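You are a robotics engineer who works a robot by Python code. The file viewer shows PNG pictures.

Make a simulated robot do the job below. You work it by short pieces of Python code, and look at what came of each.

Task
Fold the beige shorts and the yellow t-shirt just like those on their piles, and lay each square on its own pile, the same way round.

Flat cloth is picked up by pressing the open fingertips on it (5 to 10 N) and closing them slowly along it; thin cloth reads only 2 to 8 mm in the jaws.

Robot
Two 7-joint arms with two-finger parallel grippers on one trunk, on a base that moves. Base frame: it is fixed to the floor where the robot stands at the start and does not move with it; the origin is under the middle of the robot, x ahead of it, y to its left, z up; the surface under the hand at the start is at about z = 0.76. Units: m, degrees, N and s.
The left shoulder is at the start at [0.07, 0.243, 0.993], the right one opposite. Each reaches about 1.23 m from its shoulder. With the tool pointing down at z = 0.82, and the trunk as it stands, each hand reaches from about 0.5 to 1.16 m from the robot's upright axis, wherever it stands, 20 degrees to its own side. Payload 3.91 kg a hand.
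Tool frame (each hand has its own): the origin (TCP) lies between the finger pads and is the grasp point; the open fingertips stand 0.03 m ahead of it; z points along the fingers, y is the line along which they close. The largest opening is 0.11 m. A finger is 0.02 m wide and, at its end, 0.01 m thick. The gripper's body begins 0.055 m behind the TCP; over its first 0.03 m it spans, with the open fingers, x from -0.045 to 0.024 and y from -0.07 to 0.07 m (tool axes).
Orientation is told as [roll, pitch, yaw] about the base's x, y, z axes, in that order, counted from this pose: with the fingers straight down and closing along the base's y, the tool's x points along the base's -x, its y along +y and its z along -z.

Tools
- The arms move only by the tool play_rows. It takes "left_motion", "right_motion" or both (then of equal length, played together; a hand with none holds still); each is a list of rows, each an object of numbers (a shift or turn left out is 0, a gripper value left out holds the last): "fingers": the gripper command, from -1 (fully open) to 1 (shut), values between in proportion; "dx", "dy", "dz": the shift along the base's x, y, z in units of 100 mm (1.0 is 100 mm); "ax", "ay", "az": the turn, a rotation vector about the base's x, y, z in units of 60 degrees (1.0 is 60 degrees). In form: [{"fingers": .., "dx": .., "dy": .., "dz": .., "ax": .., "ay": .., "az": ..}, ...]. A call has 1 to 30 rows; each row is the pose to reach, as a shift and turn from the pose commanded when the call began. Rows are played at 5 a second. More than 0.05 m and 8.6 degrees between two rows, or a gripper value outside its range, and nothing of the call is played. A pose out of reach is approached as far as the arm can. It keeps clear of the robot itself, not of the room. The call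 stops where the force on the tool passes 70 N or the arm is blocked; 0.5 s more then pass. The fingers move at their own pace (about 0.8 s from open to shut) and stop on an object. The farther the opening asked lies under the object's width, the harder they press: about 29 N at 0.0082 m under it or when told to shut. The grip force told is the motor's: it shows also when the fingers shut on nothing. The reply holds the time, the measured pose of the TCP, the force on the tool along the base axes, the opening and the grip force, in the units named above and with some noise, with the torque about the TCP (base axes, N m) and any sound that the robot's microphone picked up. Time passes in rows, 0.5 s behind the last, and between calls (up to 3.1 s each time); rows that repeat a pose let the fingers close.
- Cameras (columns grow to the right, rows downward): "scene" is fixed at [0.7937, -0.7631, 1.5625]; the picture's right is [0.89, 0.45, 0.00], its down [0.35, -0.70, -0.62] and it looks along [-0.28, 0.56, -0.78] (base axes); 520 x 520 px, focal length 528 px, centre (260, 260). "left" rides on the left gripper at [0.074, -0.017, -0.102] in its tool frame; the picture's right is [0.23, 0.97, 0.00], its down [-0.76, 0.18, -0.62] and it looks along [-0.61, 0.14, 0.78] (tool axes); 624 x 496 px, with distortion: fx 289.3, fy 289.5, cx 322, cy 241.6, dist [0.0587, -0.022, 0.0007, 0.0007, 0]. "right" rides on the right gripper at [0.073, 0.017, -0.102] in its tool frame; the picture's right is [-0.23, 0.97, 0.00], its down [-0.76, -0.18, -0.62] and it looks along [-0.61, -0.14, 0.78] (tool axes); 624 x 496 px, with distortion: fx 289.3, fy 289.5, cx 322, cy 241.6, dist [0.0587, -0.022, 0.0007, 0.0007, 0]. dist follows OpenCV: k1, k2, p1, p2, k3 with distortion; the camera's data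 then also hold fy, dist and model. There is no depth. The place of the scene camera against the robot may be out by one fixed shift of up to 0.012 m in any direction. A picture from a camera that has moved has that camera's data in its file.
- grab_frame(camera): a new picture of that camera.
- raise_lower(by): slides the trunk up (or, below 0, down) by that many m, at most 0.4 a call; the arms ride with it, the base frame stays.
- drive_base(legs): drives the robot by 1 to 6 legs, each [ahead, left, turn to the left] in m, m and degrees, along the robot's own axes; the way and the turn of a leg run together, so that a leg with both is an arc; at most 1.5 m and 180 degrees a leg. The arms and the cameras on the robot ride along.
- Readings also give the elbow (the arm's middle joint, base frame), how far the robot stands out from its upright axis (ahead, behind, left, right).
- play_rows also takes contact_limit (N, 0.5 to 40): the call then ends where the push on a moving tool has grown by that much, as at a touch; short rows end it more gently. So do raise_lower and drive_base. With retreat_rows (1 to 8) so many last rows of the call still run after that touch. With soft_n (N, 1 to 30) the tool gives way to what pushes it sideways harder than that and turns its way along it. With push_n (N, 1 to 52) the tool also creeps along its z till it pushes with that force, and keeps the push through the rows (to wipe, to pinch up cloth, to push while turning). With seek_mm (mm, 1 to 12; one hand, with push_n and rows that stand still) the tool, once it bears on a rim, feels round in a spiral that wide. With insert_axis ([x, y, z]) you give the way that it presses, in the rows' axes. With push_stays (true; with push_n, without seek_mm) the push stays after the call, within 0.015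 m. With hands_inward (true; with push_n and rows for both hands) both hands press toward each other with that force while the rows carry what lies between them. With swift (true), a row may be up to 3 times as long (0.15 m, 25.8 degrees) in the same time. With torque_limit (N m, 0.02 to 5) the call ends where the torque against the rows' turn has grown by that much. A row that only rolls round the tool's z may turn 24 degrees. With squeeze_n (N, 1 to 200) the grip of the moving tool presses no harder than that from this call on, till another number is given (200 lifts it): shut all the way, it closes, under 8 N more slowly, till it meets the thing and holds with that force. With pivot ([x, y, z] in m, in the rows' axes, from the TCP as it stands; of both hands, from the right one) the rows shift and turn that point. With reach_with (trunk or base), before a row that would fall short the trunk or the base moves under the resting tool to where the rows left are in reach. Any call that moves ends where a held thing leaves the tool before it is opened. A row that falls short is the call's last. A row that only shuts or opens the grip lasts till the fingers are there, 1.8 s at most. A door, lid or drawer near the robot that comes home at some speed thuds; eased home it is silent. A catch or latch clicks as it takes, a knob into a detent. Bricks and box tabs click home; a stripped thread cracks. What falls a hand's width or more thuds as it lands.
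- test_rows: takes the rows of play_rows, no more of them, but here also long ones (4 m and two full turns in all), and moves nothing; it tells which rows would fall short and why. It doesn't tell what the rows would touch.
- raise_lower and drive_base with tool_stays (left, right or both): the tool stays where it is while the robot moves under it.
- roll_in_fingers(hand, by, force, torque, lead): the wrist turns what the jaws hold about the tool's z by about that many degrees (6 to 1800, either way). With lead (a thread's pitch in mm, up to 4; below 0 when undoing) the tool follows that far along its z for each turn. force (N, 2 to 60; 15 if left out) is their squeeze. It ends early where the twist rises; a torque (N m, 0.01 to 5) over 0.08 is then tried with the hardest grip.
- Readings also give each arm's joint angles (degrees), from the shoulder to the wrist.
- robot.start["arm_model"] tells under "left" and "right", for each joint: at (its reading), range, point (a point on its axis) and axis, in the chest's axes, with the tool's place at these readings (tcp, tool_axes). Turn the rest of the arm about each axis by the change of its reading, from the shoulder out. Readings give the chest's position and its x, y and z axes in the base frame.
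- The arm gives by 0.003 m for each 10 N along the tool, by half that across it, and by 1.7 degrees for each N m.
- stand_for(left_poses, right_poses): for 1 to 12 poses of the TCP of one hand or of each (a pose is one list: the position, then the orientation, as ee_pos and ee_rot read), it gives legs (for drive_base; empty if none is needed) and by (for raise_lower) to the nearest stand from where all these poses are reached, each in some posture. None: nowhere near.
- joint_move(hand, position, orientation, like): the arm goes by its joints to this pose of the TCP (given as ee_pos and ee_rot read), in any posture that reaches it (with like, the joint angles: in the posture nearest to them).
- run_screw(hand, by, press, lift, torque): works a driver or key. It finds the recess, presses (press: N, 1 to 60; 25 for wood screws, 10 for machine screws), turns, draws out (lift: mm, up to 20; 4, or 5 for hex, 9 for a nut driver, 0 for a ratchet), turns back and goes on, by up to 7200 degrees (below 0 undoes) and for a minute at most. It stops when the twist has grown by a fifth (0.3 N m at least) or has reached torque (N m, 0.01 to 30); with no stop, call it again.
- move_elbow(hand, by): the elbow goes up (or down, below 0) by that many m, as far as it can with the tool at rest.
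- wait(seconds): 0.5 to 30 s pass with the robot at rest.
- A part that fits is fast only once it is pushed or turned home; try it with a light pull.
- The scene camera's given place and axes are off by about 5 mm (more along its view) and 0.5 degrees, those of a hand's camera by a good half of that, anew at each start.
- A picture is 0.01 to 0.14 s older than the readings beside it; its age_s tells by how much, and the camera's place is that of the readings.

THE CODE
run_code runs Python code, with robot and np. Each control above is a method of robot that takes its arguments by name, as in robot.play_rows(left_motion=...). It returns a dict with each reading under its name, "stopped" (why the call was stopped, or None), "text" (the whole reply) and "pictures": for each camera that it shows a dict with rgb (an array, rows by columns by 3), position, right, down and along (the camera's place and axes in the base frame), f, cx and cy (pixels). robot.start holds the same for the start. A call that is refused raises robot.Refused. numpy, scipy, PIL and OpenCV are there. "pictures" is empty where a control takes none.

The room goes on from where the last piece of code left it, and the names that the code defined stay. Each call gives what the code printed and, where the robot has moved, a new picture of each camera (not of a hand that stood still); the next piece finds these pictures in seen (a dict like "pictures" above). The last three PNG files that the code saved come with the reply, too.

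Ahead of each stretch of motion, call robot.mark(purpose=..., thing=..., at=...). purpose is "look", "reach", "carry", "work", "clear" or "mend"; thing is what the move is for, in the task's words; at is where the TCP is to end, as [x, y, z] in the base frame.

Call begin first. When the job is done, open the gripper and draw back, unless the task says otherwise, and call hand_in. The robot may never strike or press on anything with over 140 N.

Request:
begin()

```text
The code runs in /workdir/runs/start0.
time_s: 0.0
left_ee_pos: [0.7338, 0.0918, 1.075]
left_ee_rot: [0.1, 0.1, 0.0]
left_force: [0.0, 0.0, 0.0]
left_moment: [0.0, 0.0, 0.0]
left_finger_gap: 0.1099
left_gripper_force: 0.0
left_joint angles: [115.8, 35.7, -93.6, 100.1, -67.7, 97.3, -114.8]
left_elbow: [0.486, 0.528, 1.192]
right_ee_pos: [0.6532, -0.5364, 1.0065]
right_ee_rot: [0.0, 0.0, 0.0]
right_force: [0.0, 0.0, 0.0]
right_moment: [0.0, 0.0, 0.0]
right_finger_gap: 0.1099
right_gripper_force: 0.0
right_joint angles: [-15.4, 119.1, 18.7, 107.4, 116.9, -82.7, 24.5]
right_elbow: [0.177, -0.709, 1.248]
trunk travel left (down, up): [-0.438, 0.502]
robot x, y, heading: [-0.0029, -0.0023, 0.1]
stands out: [0.79, 0.27, 0.61, 0.81]
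chest position: [0.0082, -0.0023, 0.9927]
chest axes: [[1.0, 0.0002, -0.0083], [-0.0002, 1.0, 0.0024], [0.0083, -0.0024, 1.0]]
at 0 s; pictures: scene, right, left
```

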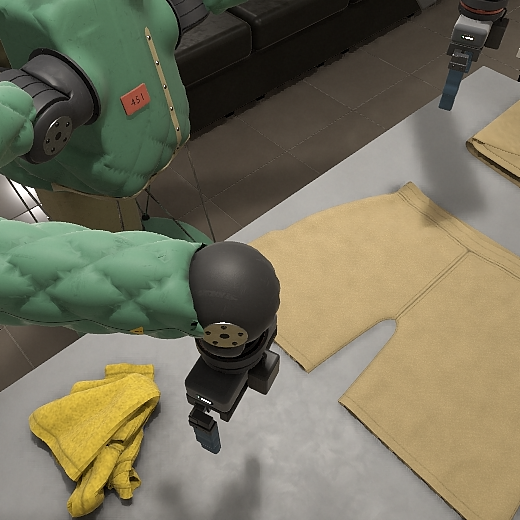

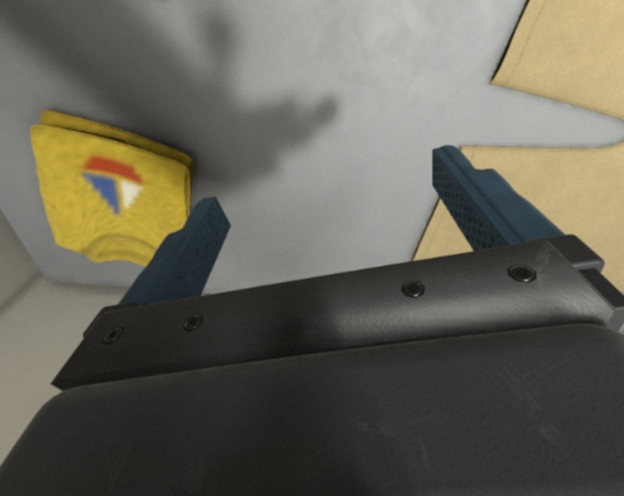

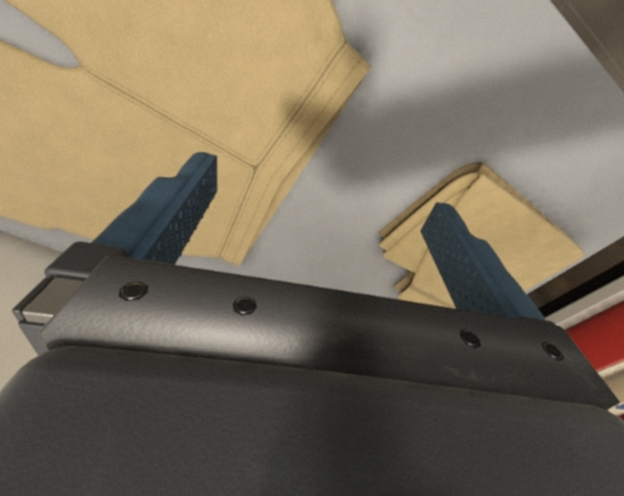

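```python
import cv2, json
from PIL import Image
S=robot.start
print(S.keys())
for k,p in S['pictures'].items():
    print(k,{a:(b if a!='rgb' else b.shape) for a,b in p.items()})
print(S['arm_model'])
print(S['text'])
def save(img,name,scale=1):
    if scale!=1: img=cv2.resize(img,None,fx=scale,fy=scale,interpolation=cv2.INTER_CUBIC)
    Image.fromarray(img).save(name)
save(S['pictures']['scene']['rgb'],'s0.png',2)
save(S['pictures']['left']['rgb'],'l0.png',2)
save(S['pictures']['right']['rgb'],'r0.png',2)
```

```text
dict_keys(['stopped', 'text', 'time_s', 'left_ee_pos', 'left_ee_rot', 'left_force', 'left_moment', 'left_finger_gap', 'left_gripper_force', 'left_joint angles', 'left_elbow', 'right_ee_pos', 'right_ee_rot', 'right_force', 'right_moment', 'right_finger_gap', 'right_gripper_force', 'right_joint angles', 'right_elbow', 'trunk travel left (down, up)', 'robot x, y, heading', 'stands out', 'chest position', 'chest axes', 'pictures', 'arm_model'])
scene {'position': array([ 0.7937, -0.7631,  1.5625]), 'right': array([0.8947, 0.4468, 0.    ]), 'down': array([ 0.3489, -0.6987, -0.6245]), 'along': array([-0.279 ,  0.5587, -0.781 ]), 'f': 527.9, 'cx': 260.0, 'cy': 260.0, 'age_s': 0.053, 'rgb': (520, 520, 3)}
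right {'position': array([ 0.5796, -0.5189,  1.1089]), 'right': array([ 2.263e-01,  9.740e-01, -1.000e-04]), 'down': array([ 0.7612, -0.1768,  0.624 ]), 'along': array([ 0.6077, -0.1413, -0.7815]), 'f': 289.3, 'cx': 322.0, 'cy': 241.6, 'fy': 289.5, 'dist': array([ 0.0587, -0.022 ,  0.0007,  0.0007,  0.    ]), 'model': 'radial', 'age_s': 0.03, 'rgb': (496, 624, 3)}
left {'position': array([0.6603, 0.0748, 1.1782]), 'right': array([-2.289e-01,  9.734e-01,  2.000e-04]), 'down': array([0.761 , 0.1789, 0.6237]), 'along': array([ 0.6071,  0.143 , -0.7817]), 'f': 289.3, 'cx': 322.0, 'cy': 241.6, 'fy': 289.5, 'dist': array([ 0.0587, -0.022 ,  0.0007,  0.0007,  0.    ]), 'model': 'radial', 'age_s': 0.046, 'rgb': (496, 624, 3)}
{'left': {'at': [115.75, 35.68, -93.59, 100.09, -67.69, 97.32, -114.78], 'range': [[-66.0, 170.0], [-23.0, 147.0], [-147.0, 147.0], [2.0, 144.0], [-164.0, 164.0], [-115.0, 115.0], [-172.0, 172.0]], 'point': [[0.0618, 0.1582, 0.0009], [0.0618, 0.2449, 0.0007], [0.18, 0.3396, 0.0587], [0.4763, 0.5306, 0.2016], [0.5726, 0.4029, 0.2379], [0.713, 0.0974, 0.2845], [0.7138, 0.0972, 0.2295]], 'axis': [[0.0, -1.0, 0.0024], [-0.4419, 0.0021, 0.8971], [-0.7287, -0.5841, -0.3576], [0.4083, 0.0487, -0.9116], [-0.4137, 0.9, -0.1372], [0.9078, 0.4192, 0.0126], [-0.0156, 0.0038, 0.9999]], 'slides': [False, False, False, False, False, False, False], 'tcp': [0.716, 0.0967, 0.0945], 'tool_axes': [[-0.9999, 0.0, -0.0156], [0.0, 1.0, -0.0038], [0.0156, -0.0038, -0.9999]]}, 'right': {'at': [-15.41, 119.12, 18.74, 107.36, 116.89, -82.65, 24.48], 'range': [[-66.0, 170.0], [-23.0, 147.0], [-147.0, 147.0], [2.0, 144.0], [-164.0, 164.0], [-115.0, 115.0], [-172.0, 172.0]], 'point': [[0.0618, -0.1535, 0.0016], [0.0618, -0.2401, 0.0018], [0.0821, -0.3817, 0.0784], [0.1662, -0.7062, 0.2582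], [0.3262, -0.6699, 0.2568], [0.6334, -0.5309, 0.2176], [0.6342, -0.5311, 0.1626]], 'axis': [[0.0, -1.0, 0.0024], [-0.9662, 0.0006, 0.2577], [0.1254, -0.8725, 0.4723], [-0.0972, 0.4629, 0.881], [0.9049, 0.4096, -0.1154], [0.4135, -0.9104, 0.0107], [0.0159, -0.0045, -0.9999]], 'slides': [False, False, False, False, False, False, False], 'tcp': [0.6364, -0.5317, 0.0277], 'tool_axes': [[-0.9999, 0.0008, -0.0159], [0.0009, 1.0, -0.0045], [0.0159, -0.0045, -0.9999]]}}
time_s: 0.0
left_ee_pos: [0.7338, 0.0918, 1.075]
left_ee_rot: [0.1, 0.1, 0.0]
left_force: [0.0, 0.0, 0.0]
left_moment: [0.0, 0.0, 0.0]
left_finger_gap: 0.1099
left_gripper_force: 0.0
left_joint angles: [115.8, 35.7, -93.6, 100.1, -67.7, 97.3, -114.8]
left_elbow: [0.486, 0.528, 1.192]
right_ee_pos: [0.6532, -0.5364, 1.0065]
right_ee_rot: [0.0, 0.0, 0.0]
right_force: [0.0, 0.0, 0.0]
right_moment: [0.0, 0.0, 0.0]
right_finger_gap: 0.1099
right_gripper_force: 0.0
right_joint angles: [-15.4, 119.1, 18.7, 107.4, 116.9, -82.7, 24.5]
right_elbow: [0.177, -0.709, 1.248]
trunk travel left (down, up): [-0.438, 0.502]
robot x, y, heading: [-0.0029, -0.0023, 0.1]
stands out: [0.79, 0.27, 0.61, 0.81]
chest position: [0.0082, -0.0023, 0.9927]
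chest axes: [[1.0, 0.0002, -0.0083], [-0.0002, 1.0, 0.0024], [0.0083, -0.0024, 1.0]]
at 0 s; pictures: s0.png, l0.png, r0.png
```

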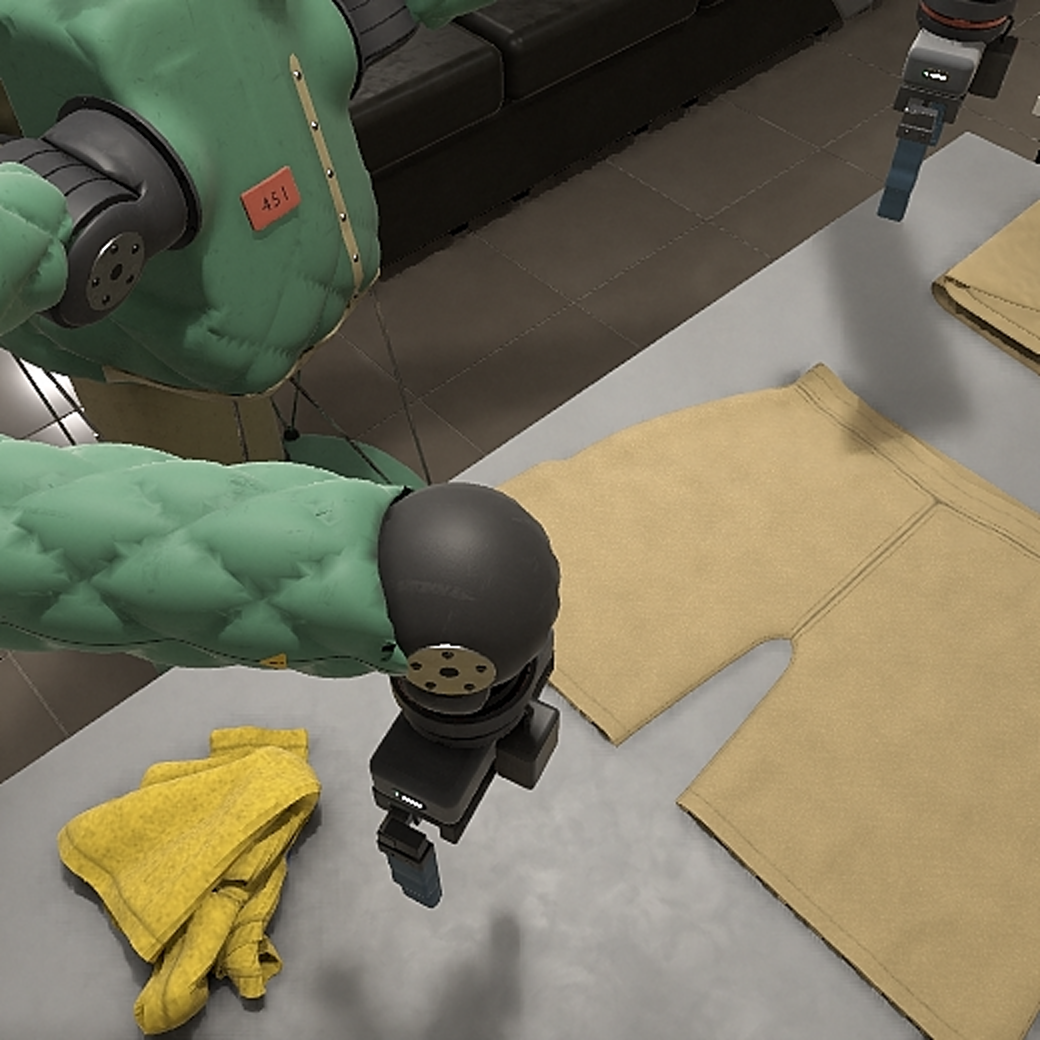

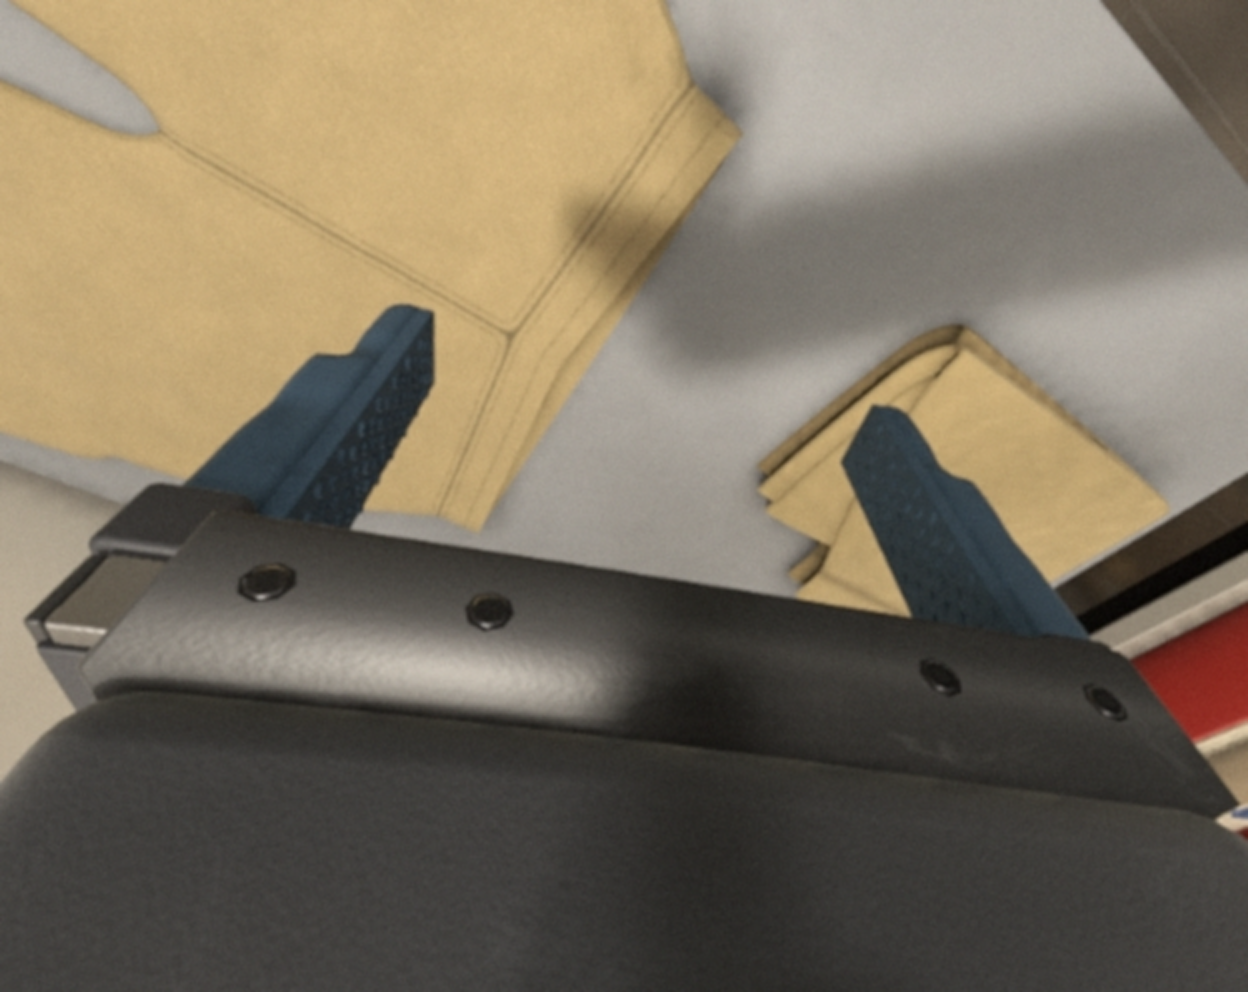

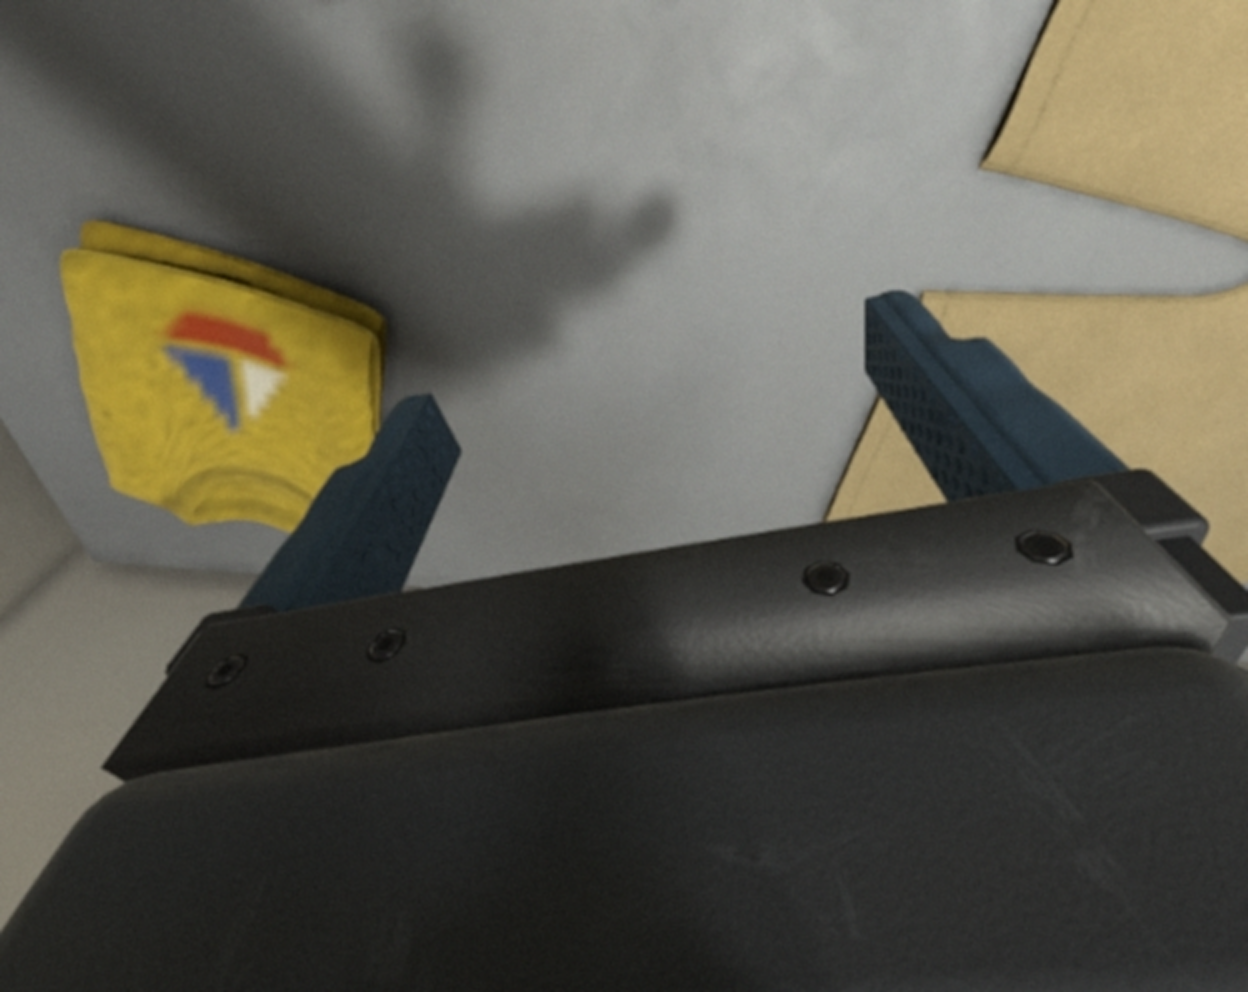

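```python
def proj(p,P):
    P=np.asarray(P,float); d=P-np.asarray(p['position'])
    x=d@np.asarray(p['right']); y=d@np.asarray(p['down']); z=d@np.asarray(p['along'])
    zz=np.where(z>1e-3,z,np.nan)
    a=x/zz; b=y/zz
    if 'dist' in p:
        k1,k2,p1,p2,k3=p['dist']; r2=a*a+b*b
        bad=r2>2.4
        g=1+k1*r2+k2*r2*r2+k3*r2**3
        a,b=a*g+2*p1*a*b+p2*(r2+2*a*a), b*g+p1*(r2+2*b*b)+2*p2*a*b
        a=np.where(bad,np.nan,a)
    return np.stack([p['f']*a+p['cx'], p.get('fy',p['f'])*b+p['cy']],-1)
def ray(p,u,v):
    if 'dist' in p:
        K=np.array([[p['f'],0,p['cx']],[0,p.get('fy',p['f']),p['cy']],[0,0,1.]])
        a,b=cv2.undistortPointsIter(np.array([[[u,v]]],float),K,np.array(p['dist'],float),None,None,(3,50,1e-9))[0,0]
    else: a=(u-p['cx'])/p['f']; b=(v-p['cy'])/p['f']
    d=a*np.asarray(p['right'])+b*np.asarray(p['down'])+np.asarray(p['along'])
    return np.asarray(p['position']),d/np.linalg.norm(d)
def px2w(p,u,v,z=0.76):
    o,d=ray(p,u,v); return o+d*(z-o[2])/d[2]
def tri(obs):
    A=np.zeros((3,3));b=np.zeros(3)
    for p,u,v in obs:
        o,d=ray(p,u,v);M=np.eye(3)-np.outer(d,d);A+=M;b+=M@o
    X=np.linalg.solve(A,b)
    return X,[np.round(proj(p,X)-[u,v],1) for p,u,v in obs]
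def top(p,xr=(0.3,1.4),yr=(-1.2,0.7),z=0.76,res=0.0016,grid=0.1,name=None):
    # picture up = +x, picture left = +y
    xs=np.arange(xr[1],xr[0],-res); ys=np.arange(yr[1],yr[0],-res)
    X,Y=np.meshgrid(xs,ys,indexing='ij')
    uv=proj(p,np.stack([X,Y,np.full_like(X,z)],-1)); uv=np.nan_to_num(uv,nan=-10).astype(np.float32)
    im=cv2.remap(p['rgb'],uv[...,0],uv[...,1],cv2.INTER_CUBIC)
    if grid: im=addgrid(im,xr,yr,res,grid)
    if name: Image.fromarray(im).save(name)
    return im
def addgrid(im,xr,yr,res,grid):
    im=im.copy(); ov=im.copy()
    for x in np.arange(np.ceil(xr[0]/grid-1e-6)*grid,xr[1]+1e-9,grid):
        r=int(round((xr[1]-x)/res)); cv2.line(ov,(0,r),(im.shape[1],r),(0,255,255),1)
    for y in np.arange(np.ceil(yr[0]/grid-1e-6)*grid,yr[1]+1e-9,grid):
        c=int(round((yr[1]-y)/res)); cv2.line(ov,(c,0),(c,im.shape[0]),(0,255,255),1)
    im=cv2.addWeighted(im,0.7,ov,0.3,0)
    for x in np.arange(np.ceil(xr[0]/grid-1e-6)*grid,xr[1]+1e-9,grid):
        r=int(round((xr[1]-x)/res)); cv2.putText(im,'%.2f'%x,(2,r-2),0,0.4,(255,0,0),1)
    for y in np.arange(np.ceil(yr[0]/grid-1e-6)*grid,yr[1]+1e-9,grid):
        c=int(round((yr[1]-y)/res)); cv2.putText(im,'%.2f'%y,(c+2,12),0,0.4,(255,0,0),1)
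    return im
P0=S['pictures']
for k in P0: top(P0[k],name='t_%s.png'%k)
```

```text
at 0 s; pictures: t_scene.png, t_right.png, t_left.png
```

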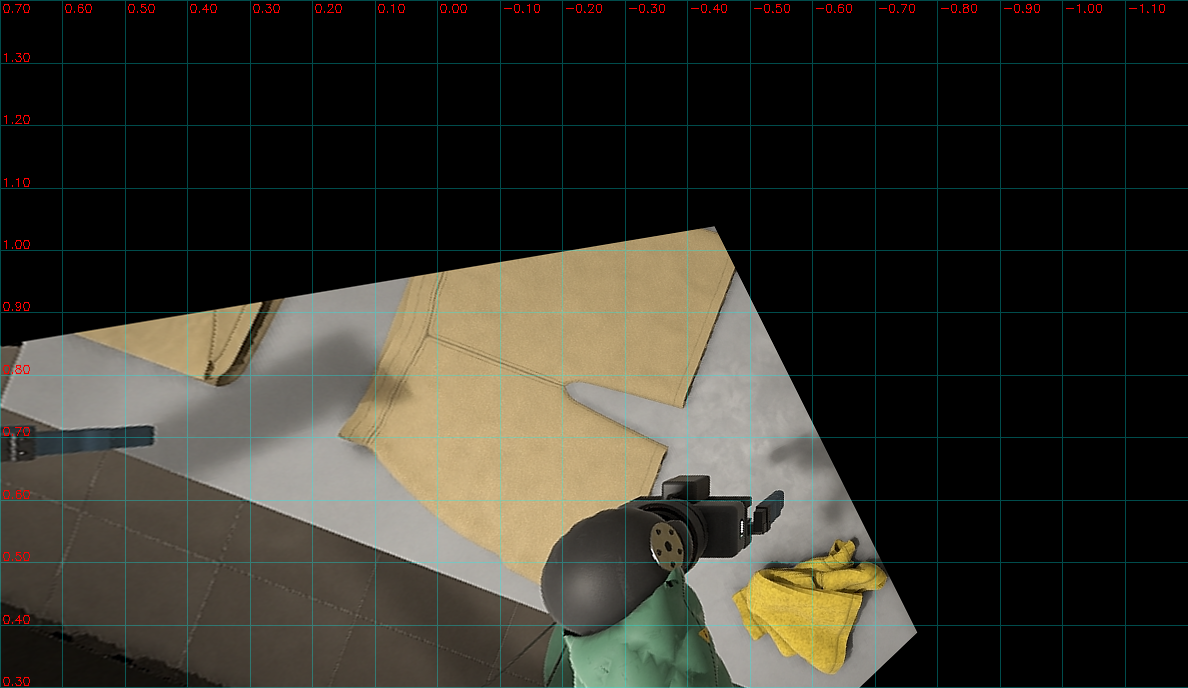

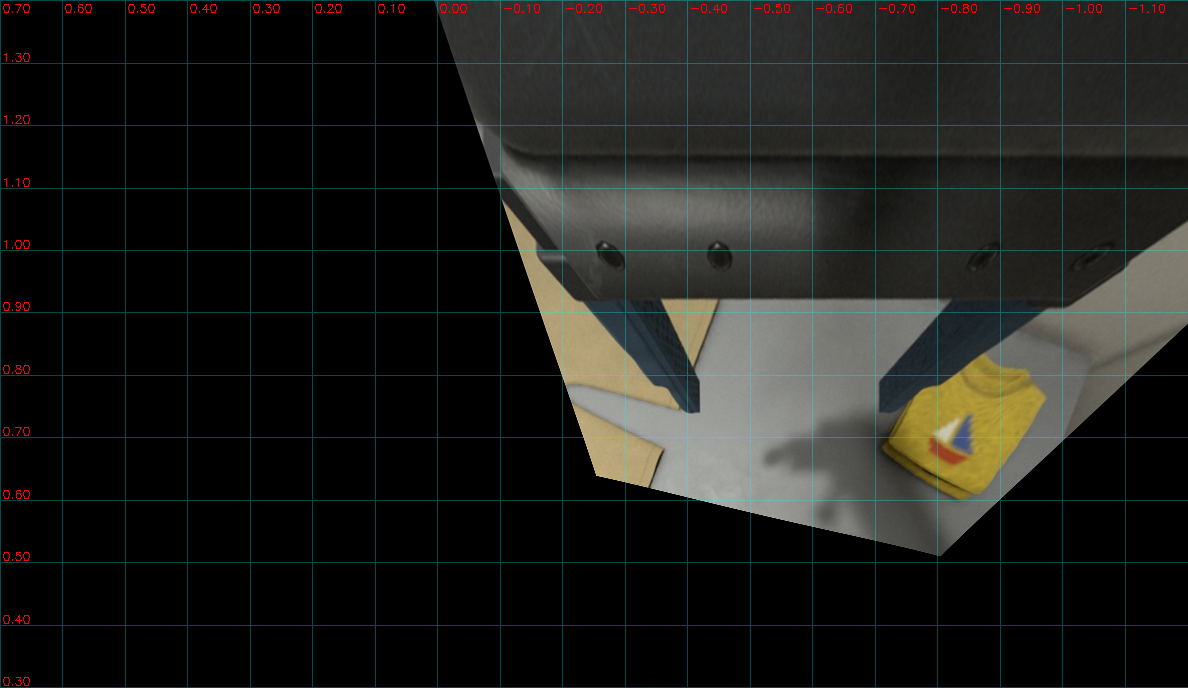

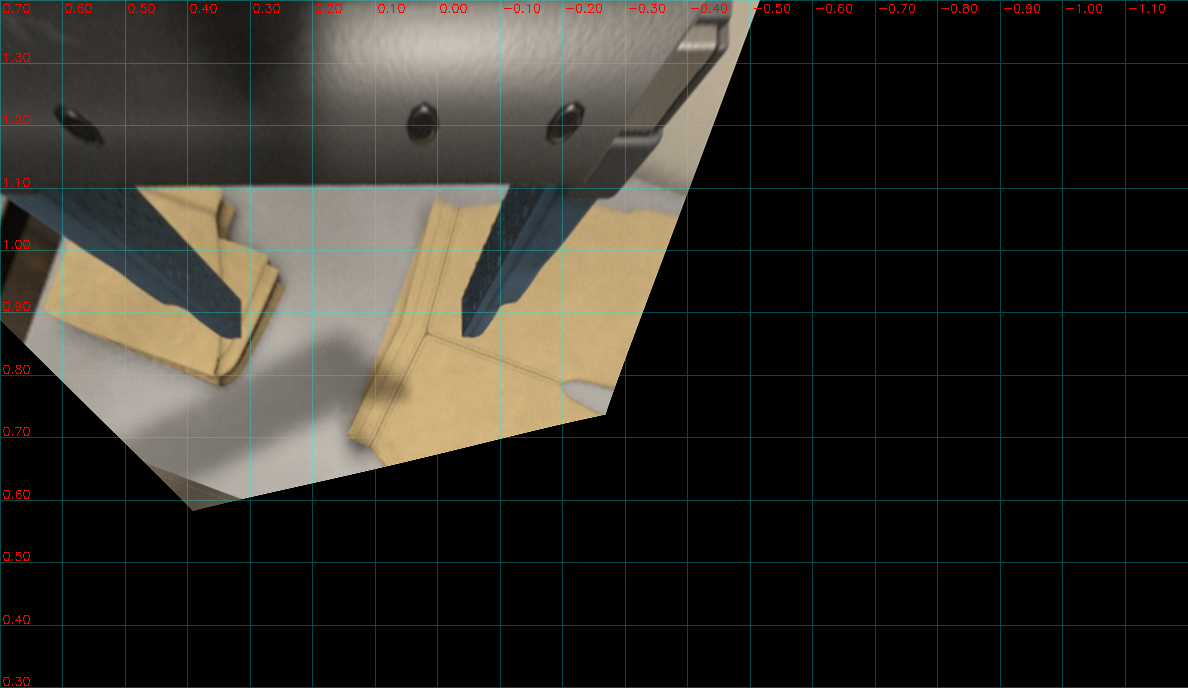

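```python
def crop(p,x0,y0,x1,y1,s,name,rot=False):
    im=p['rgb'][y0:y1,x0:x1]
    im=cv2.resize(im,None,fx=s,fy=s,interpolation=cv2.INTER_CUBIC)
    if rot: im=im[::-1,::-1]
    Image.fromarray(np.ascontiguousarray(im)).save(name)
crop(P0['left'],360,145,600,320,5,'a.png')
crop(P0['scene'],440,80,520,200,8,'b.png')
crop(P0['right'],15,95,215,280,5,'c.png')
print(tri([(P0['scene'],396,319),(P0['left'],80,66)]))
print(tri([(P0['scene'],469,251),(P0['left'],255.5,167.5)]))
print(tri([(P0['scene'],308.5,372),(P0['right'],490.5,83)]))
print(tri([(P0['scene'],339,401.5),(P0['right'],461,146)]))
print(tri([(P0['scene'],410.5,181.5),(P0['left'],370,66)]))
```

```text
(array([ 0.78572336, -0.1995947 ,  0.7581956 ]), [array([0.6, 0.1]), array([-0.3, -1. ])])
(array([0.86716728, 0.0185736 , 0.75781204]), [array([ 0.7, -0.1]), array([-0.1, -0.8])])
(array([ 0.68478482, -0.35969391,  0.75164804]), [array([ 0.7, -1.2]), array([-2.6,  0.1])])
(array([ 0.74973402, -0.38408789,  0.74864333]), [array([ 0.8, -1.4]), array([-2.4, -0.2])])
(array([0.70400795, 0.14410045, 0.77141484]), [array([-1.2, -0.1]), array([-0.2,  2.7])])
at 0 s; pictures: a.png, b.png, c.png
```

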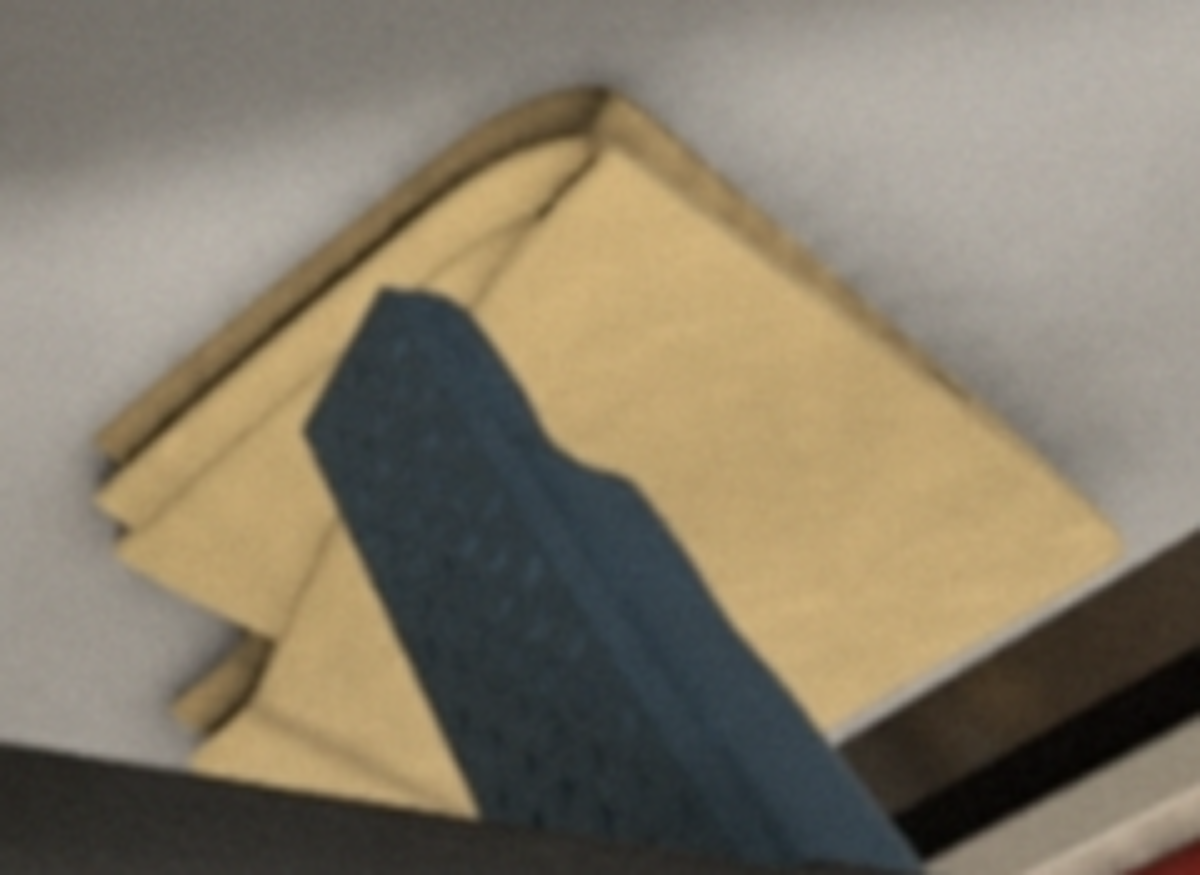

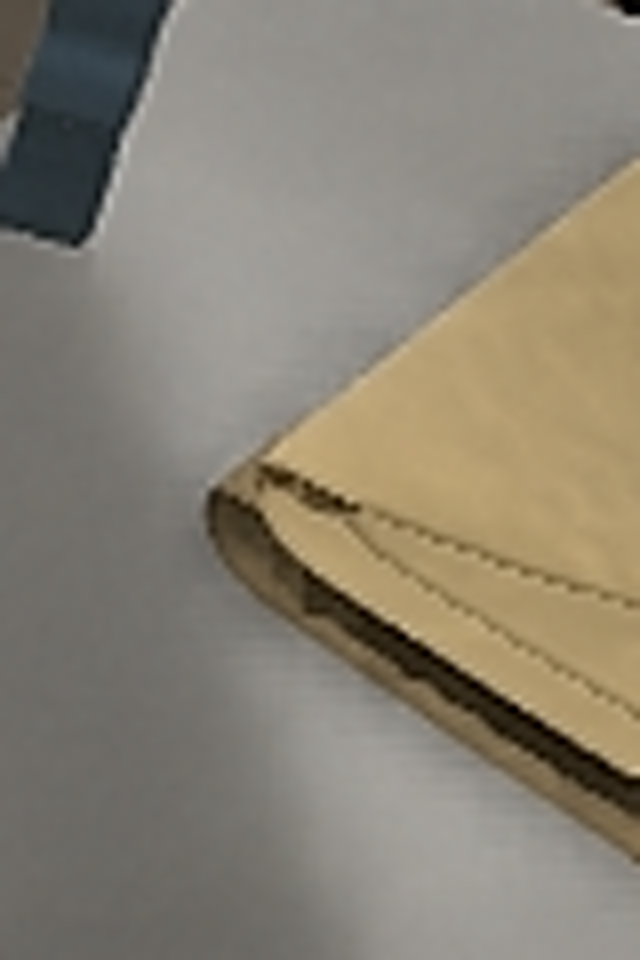

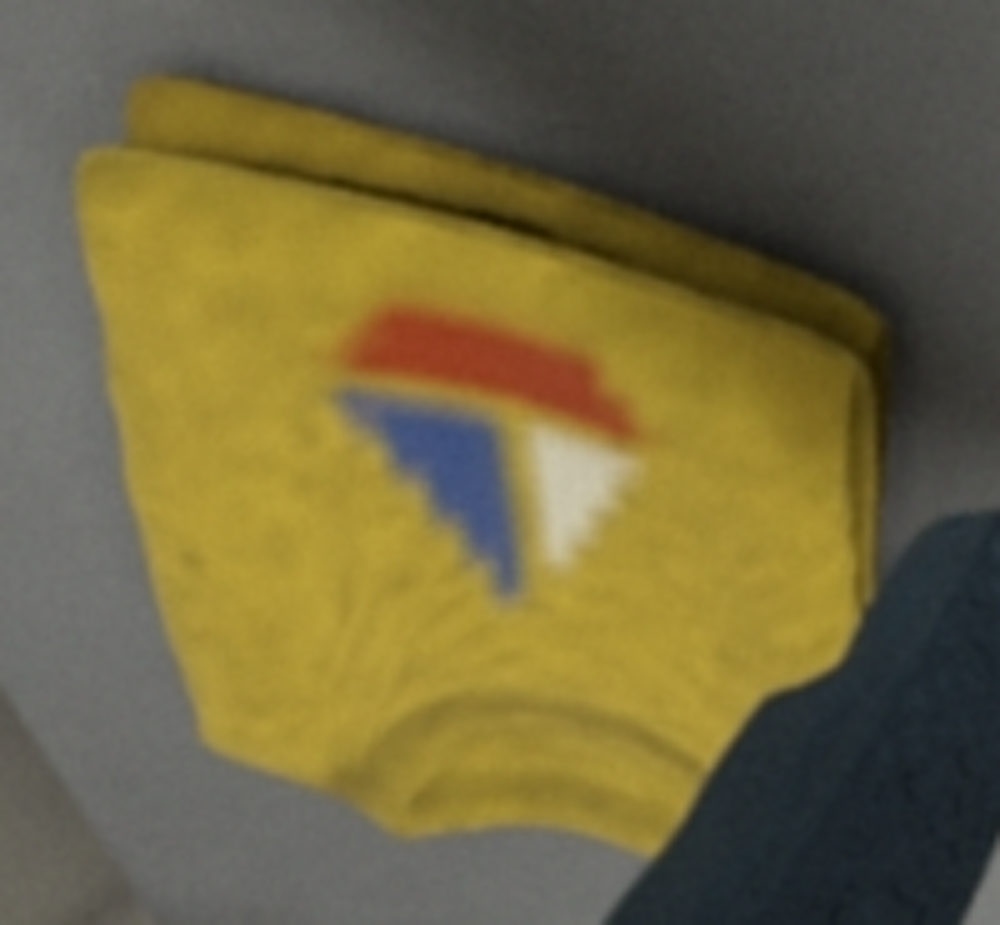

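```python
sc=P0['scene']
pts=[px2w(sc,u/2,v/2,0.755) for u,v in [(0,782),(178,667),(450,480),(700,310),(966,132)]]
for q in pts: print(np.round(q,3))
pts=np.array(pts); k=np.polyfit(pts[:,1],pts[:,0],1); print(k,np.degrees(np.arctan(k[0])))
TH=-np.arctan(k[0])
U=np.array([np.cos(TH),np.sin(TH),0]);V=np.array([-np.sin(TH),np.cos(TH),0]);Z=np.array([0,0,1.])
def W(u,v,z=0.755): return U*u+V*v+Z*z
def T(P): P=np.asarray(P,float); return np.array([P@U,P@V,P[2]])
def px2t(p,u,v,z=0.755): return T(px2w(p,u,v,z))
def topT(p,ur=(0.35,1.25),vr=(-0.8,1.05),z=0.755,res=0.0015,grid=0.1,name=None):
    us=np.arange(ur[1],ur[0],-res); vs=np.arange(vr[1],vr[0],-res)
    A,B=np.meshgrid(us,vs,indexing='ij')
    Pw=A[...,None]*U+B[...,None]*V+Z*z
    uv=np.nan_to_num(proj(p,Pw),nan=-10).astype(np.float32)
    im=cv2.remap(p['rgb'],uv[...,0],uv[...,1],cv2.INTER_CUBIC)
    if grid: im=addgrid(im,ur,vr,res,grid)
    if name: Image.fromarray(im).save(name)
    return im
for k in P0: topT(P0[k],name='t_%s.png'%k)
print(np.degrees(TH))
```

```text
[ 0.248 -0.621  0.755]
[ 0.31  -0.468  0.755]
[ 0.419 -0.171  0.755]
[0.553 0.188 0.755]
[0.751 0.707 0.755]
[0.3771434  0.48343517] 20.663636413810664
-20.663636413810664
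at 0 s; pictures: t_scene.png, t_right.png, t_left.png
```

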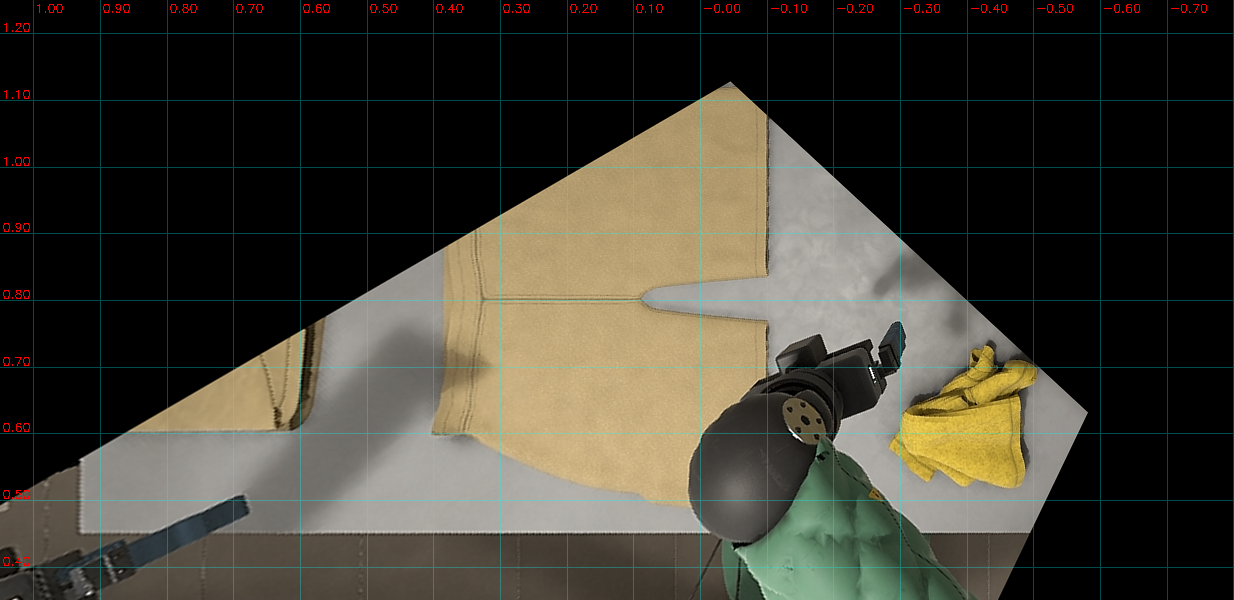

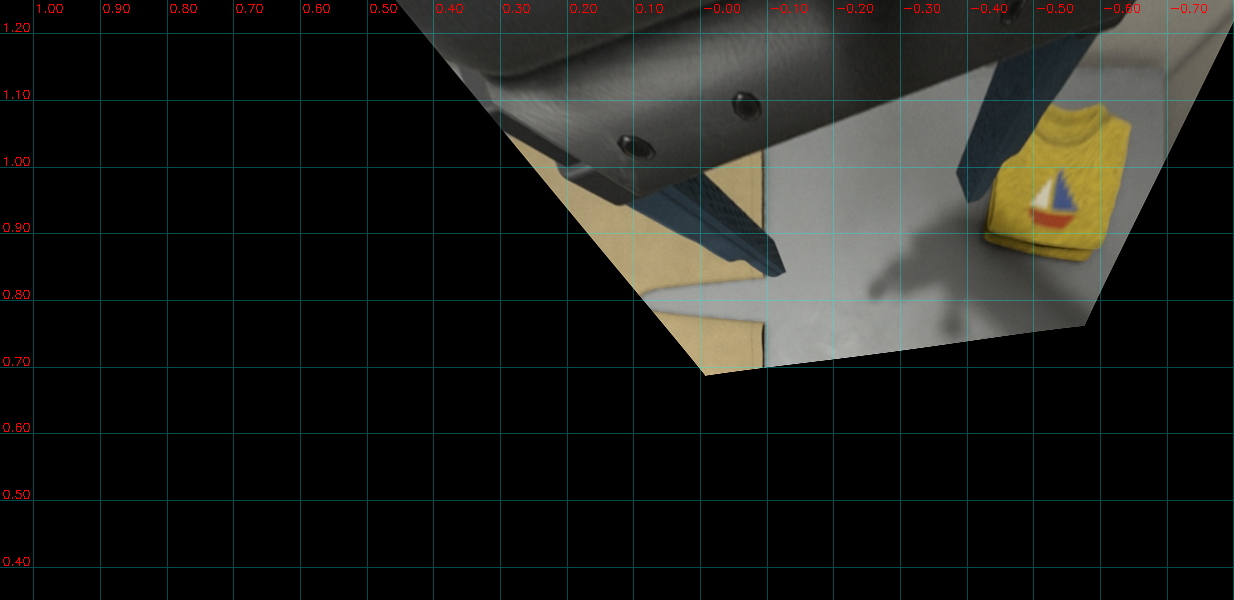

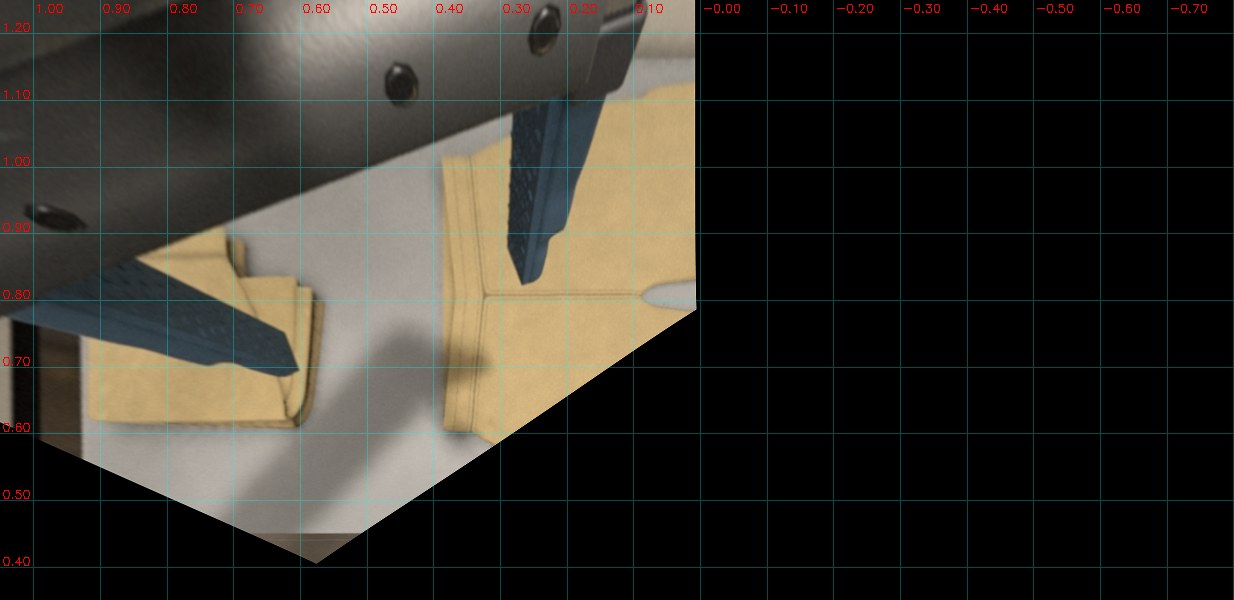

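```python
from scipy.spatial.transform import Rotation as Rot, Slerp
from scipy.interpolate import PchipInterpolator, CubicSpline
R0=Rot.from_matrix(np.diag([-1.,1,-1]))
RT=Rot.from_euler('z',TH)
def ori(yaw=0,lu=0,lv=0):
    # yaw in table frame; then fingers lean toward +u by lu, toward +v by lv (degrees)
    return RT*Rot.from_rotvec(np.radians([lv,-lu,0]))*Rot.from_euler('z',yaw,degrees=True)*R0
def rpy(R): return (R*R0.inv()).as_euler('xyz',degrees=True)
def fromrpy(e): return Rot.from_euler('xyz',e,degrees=True)*R0
def pose(u,v,z,R): return [float(x) for x in list(W(u,v,z))+list(rpy(R))]
last=dict(S)
def gap2f(g): return float(np.clip(1-g/0.055,-1,1))
def rep(r=None):
    r=r or last
    print('t',r['time_s'],'stopped',r.get('stopped'))
    for h in('left','right'):
        R=RT.inv()*fromrpy(r[h+'_ee_rot']); M=R.as_matrix()
        print(h,'T',np.round(T(r[h+'_ee_pos']),4),'rpyT',np.round((R*R0.inv()).as_euler('xyz',degrees=True),1),'F',np.round(T(r[h+'_force']),1),'gap',r[h+'_finger_gap'],'grip',r[h+'_gripper_force'],'q',r[h+'_joint angles'],'elb',np.round(T(r[h+'_elbow']),2))
    b=r['robot x, y, heading']; print('base T',np.round(T([b[0],b[1],0])[:2],3),'head',round(b[2]-np.degrees(TH),1),'chest z',r['chest position'][2],'out',r['stands out'])
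rep()
for yl,yr in[(90,90),(90,-90),(-90,90)]:
  for tilt in (0,30):
    L=[pose(1.0,0.36,0.785,ori(yl)),pose(0.8,0.36,1.0,ori(yl)),pose(0.61,0.36,0.79,ori(yl,tilt))]
    Rr=[pose(1.115,-0.075,0.785,ori(yr)),pose(0.8,-0.075,1.1,ori(yr)),pose(0.495,-0.075,0.79,ori(yr,tilt))]
    print(yl,yr,tilt,robot.stand_for(left_poses=L,right_poses=Rr))
```

```text
t 0.0 stopped None
left T [0.6542 0.3448 1.075 ] rpyT [ 0.1  0.1 20.7] F [0. 0. 0.] gap 0.1099 grip 0.0 q [115.8, 35.7, -93.6, 100.1, -67.7, 97.3, -114.8] elb [0.27 0.67 1.19]
right T [ 0.8005 -0.2714  1.0065] rpyT [ 0.   0.  20.7] F [0. 0. 0.] gap 0.1099 grip 0.0 q [-15.4, 119.1, 18.7, 107.4, 116.9, -82.7, 24.5] elb [ 0.42 -0.6   1.25]
base T [-0.002 -0.003] head 20.8 chest z 0.9927 out [0.79, 0.27, 0.61, 0.81]
90 90 0 {'stopped': None, 'text': 'legs: [[0.225, -0.225, 0.0]]\nby: 0.3', 'legs': [[0.225, -0.225, 0.0]], 'by': 0.3, 'pictures': {}}
90 90 30 {'stopped': None, 'text': 'legs: [[0.225, -0.225, 0.0]]\nby: 0.3', 'legs': [[0.225, -0.225, 0.0]], 'by': 0.3, 'pictures': {}}
90 -90 0 {'stopped': None, 'text': 'legs: [[0.225, -0.225, 0.0]]\nby: 0.3', 'legs': [[0.225, -0.225, 0.0]], 'by': 0.3, 'pictures': {}}
90 -90 30 {'stopped': None, 'text': 'legs: [[0.225, -0.225, 0.0]]\nby: 0.3', 'legs': [[0.225, -0.225, 0.0]], 'by': 0.3, 'pictures': {}}
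-90 90 0 {'stopped': None, 'text': 'legs: [[0.225, -0.225, 0.0]]\nby: 0.3', 'legs': [[0.225, -0.225, 0.0]], 'by': 0.3, 'pictures': {}}
-90 90 30 {'stopped': None, 'text': 'legs: [[0.225, -0.225, 0.0]]\nby: 0.3', 'legs': [[0.225, -0.225, 0.0]], 'by': 0.3, 'pictures': {}}
at 0 s; pictures: scene
```

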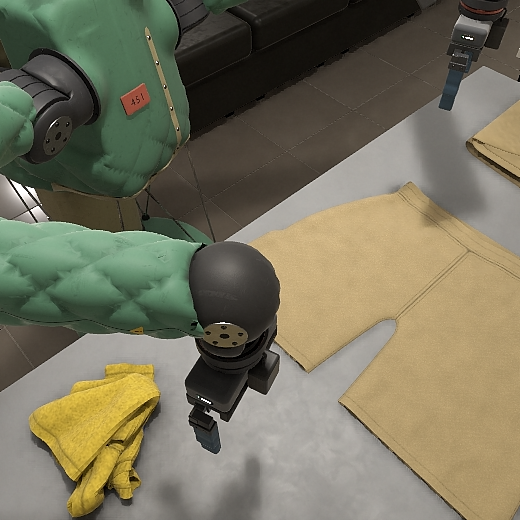

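```python
from scipy.optimize import least_squares
AM=S['arm_model']
def fk(h,q):
    m=AM[h]; R=np.eye(3); t=np.zeros(3); pts=[]
    for i in range(7):
        a=np.array(m['axis'][i]);a=a/np.linalg.norm(a); p=np.array(m['point'][i])
        pts.append(R@p+t)
        Ri=Rot.from_rotvec(a*np.radians(q[i]-m['at'][i])).as_matrix()
        t=R@(p-Ri@p)+t; R=R@Ri
    return R@np.array(m['tcp'])+t, R@np.array(m['tool_axes']).T, pts
def ik(h,Pt,Rw,base,chestz,q0):
    # Pt in table frame, Rw world rotation, base=(u,v,heading rel. table)
    Rb=Rot.from_euler('z',base[2],degrees=True)
    p=Rb.inv().apply(np.array(Pt)-[base[0],base[1],0])-[0.011,0,chestz]
    Rt=(Rb.inv()*RT.inv()*Rw).as_matrix()
    lo,hi=np.array(AM[h]['range']).T
    q0=np.clip(q0,lo+3.1,hi-3.1)
    def f(q):
        x,R,_=fk(h,q)
        return np.r_[(x-p)*1000,Rot.from_matrix(R@Rt.T).as_rotvec()*300,(q-q0)*0.01]
    r=least_squares(f,q0,bounds=(lo+3,hi-3))
    e=f(r.x); el=Rb.apply(fk(h,r.x)[2][3]+[0.011,0,chestz])+[base[0],base[1],0]
    return r.x,np.linalg.norm(e[:3]),np.linalg.norm(e[3:6])/300*57.3,el
def chk(h,wps,base,cz,q0):
    q=np.array(q0,float)
    for P,R in wps:
        q,ep,er,el=ik(h,P,R,base,cz,q); print('  ',h,np.round(P,2),np.round(q).astype(int),'err %.1f %.1f'%(ep,er),np.round(el,2))
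for base,cz in[((0.09,0.15,0),1.25),((0.09,0.25,0),1.2)]:
  print(base,cz)
  for yl in(90,-90):
    chk('left',[((0.75,0.3,1.1),ori(0)),((0.8,0.36,1.0),ori(yl/2)),((1.0,0.36,0.785),ori(yl)),((0.8,0.36,1.0),ori(yl)),((0.61,0.36,0.79),ori(yl,30))],base,cz,S['left_joint angles'])
  for yr in(90,-90):
    chk('right',[((0.75,-0.3,1.1),ori(0)),((0.9,-0.1,1.0),ori(yr/2)),((1.115,-0.075,0.785),ori(yr)),((0.8,-0.075,1.1),ori(yr)),((0.495,-0.075,0.79),ori(yr,30))],base,cz,S['right_joint angles'])
```

```text
(0.09, 0.15, 0) 1.25
   left [0.75 0.3  1.1 ] [ 103   46 -102  119  -82   84 -109] err 0.0 0.0 [0.56 0.76 1.34]
   left [0.8  0.36 1.  ] [  97   49 -107  112  -89   78  -72] err 0.0 0.0 [0.54 0.78 1.29]
   left [1.   0.36 0.78] [  81   31 -108   73  -91   67  -47] err 0.0 0.0 [0.64 0.64 1.17]
   left [0.8  0.36 1.  ] [  96   49 -105  112  -90   79  -27] err 0.0 0.0 [0.54 0.78 1.28]
   left [0.61 0.36 0.79] [  69   57 -112  136 -159   74    7] err 0.0 0.0 [0.46 0.83 1.12]
   left [0.75 0.3  1.1 ] [ 103   46 -102  119  -82   84 -109] err 0.0 0.0 [0.56 0.76 1.34]
   left [0.8  0.36 1.  ] [  97   49 -106  112  -89   78 -162] err 0.0 0.0 [0.54 0.78 1.29]
   left [1.   0.36 0.78] [ 100   24 -144   92 -117   34 -169] err 59.5 27.0 [0.66 0.6  1.31]
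   left [0.8  0.36 1.  ] [ 124   32 -144  124 -103   48 -169] err 57.5 20.5 [0.57 0.67 1.49]
   left [0.61 0.36 0.79] [  96   43 -144  136 -160   65 -150] err 0.0 0.0 [0.57 0.75 1.26]
   right [ 0.75 -0.3   1.1 ] [-33 123  20 115 110 -64  35] err 0.0 0.0 [ 0.36 -0.53  1.49]
   right [ 0.9 -0.1  1. ] [-63 144  42  98 111 -58   1] err 0.0 0.0 [ 0.58 -0.39  1.44]
   right [ 1.12 -0.08  0.78] [-63 144  30  93 114 -33 -53] err 236.3 16.3 [ 0.58 -0.39  1.43]
   right [ 0.8  -0.08  1.1 ] [-46 144  35 113 117 -57 -39] err 0.0 0.0 [ 0.51 -0.39  1.55]
   right [ 0.5  -0.08  0.79] [-63 144   8 141  10 -43  48] err 90.5 10.8 [ 0.57 -0.4   1.42]
   right [ 0.75 -0.3   1.1 ] [-33 123  20 115 110 -64  35] err 0.0 0.0 [ 0.36 -0.53  1.49]
   right [ 0.9 -0.1  1. ] [-63 144  42  98 111 -58  91] err 0.0 0.0 [ 0.58 -0.39  1.44]
   right [ 1.12 -0.08  0.78] [-63 144  30  93 114 -33 127] err 236.3 16.3 [ 0.58 -0.39  1.43]
   right [ 0.8  -0.08  1.1 ] [-46 144  35 113 117 -57 141] err 0.0 0.0 [ 0.51 -0.39  1.55]
   right [ 0.5  -0.08  0.79] [-63 107  17 141  34 -40 169] err 120.0 18.3 [ 0.33 -0.6   1.3 ]
(0.09, 0.25, 0) 1.2
   left [0.75 0.3  1.1 ] [ 106   35  -99  115  -78   85 -102] err 0.0 0.0 [0.61 0.78 1.33]
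   left [0.8  0.36 1.  ] [ 101   39 -105  111  -85   79  -65] err 0.0 0.0 [0.6  0.81 1.28]
   left [1.   0.36 0.78] [  85   25 -109   74  -88   69  -41] err 0.0 0.0 [0.67 0.69 1.15]
   left [0.8  0.36 1.  ] [ 101   39 -106  111  -84   79  -20] err 0.0 0.0 [0.6  0.81 1.28]
   left [0.61 0.36 0.79] [  77   43 -114  137 -151   83   16] err 0.0 0.0 [0.57 0.84 1.1 ]
   left [0.75 0.3  1.1 ] [ 106   35  -99  115  -78   85 -102] err 0.0 0.0 [0.61 0.78 1.33]
   left [0.8  0.36 1.  ] [  99   40 -103  111  -86   81 -155] err 0.0 0.0 [0.6  0.81 1.27]
   left [1.   0.36 0.78] [ 105   16 -144   93 -107   35 -169] err 58.6 25.5 [0.68 0.63 1.31]
   left [0.8  0.36 1.  ] [ 130   21 -144  122  -93   42 -169] err 50.4 19.0 [0.57 0.67 1.51]
   left [0.61 0.36 0.79] [ 103   25 -143  137 -149   67 -137] err 0.0 0.0 [0.66 0.7  1.29]
   right [ 0.75 -0.3   1.1 ] [-24 117  16 108 111 -74  25] err 0.0 0.0 [ 0.3  -0.47  1.42]
   right [ 0.9 -0.1  1. ] [-55 138  36  97 116 -61  -9] err 0.0 0.0 [ 0.52 -0.33  1.42]
   right [ 1.12 -0.08  0.78] [-63 144  28  87 120 -37 -62] err 176.2 13.5 [ 0.58 -0.29  1.38]
   right [ 0.8  -0.08  1.1 ] [-35 142  22 111 126 -57 -53] err 0.0 0.0 [ 0.44 -0.31  1.54]
   right [ 0.5  -0.08  0.79] [-63 138   0 141  -3 -48  50] err 61.1 4.4 [ 0.54 -0.35  1.36]
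   right [ 0.75 -0.3   1.1 ] [-24 117  16 108 111 -74  25] err 0.0 0.0 [ 0.3  -0.47  1.42]
   right [ 0.9 -0.1  1. ] [-51 144  27  97 124 -55  77] err 0.0 0.0 [ 0.53 -0.29  1.46]
   right [ 1.12 -0.08  0.78] [-63 144  28  87 120 -37 118] err 176.2 13.5 [ 0.58 -0.29  1.38]
   right [ 0.8  -0.08  1.1 ] [-35 142  22 111 126 -57 127] err 0.0 0.0 [ 0.44 -0.31  1.54]
   right [ 0.5  -0.08  0.79] [-63  97  17 141  26 -46 169] err 65.9 8.8 [ 0.25 -0.53  1.21]
at 0 s; pictures: none, as the robot has not moved
```

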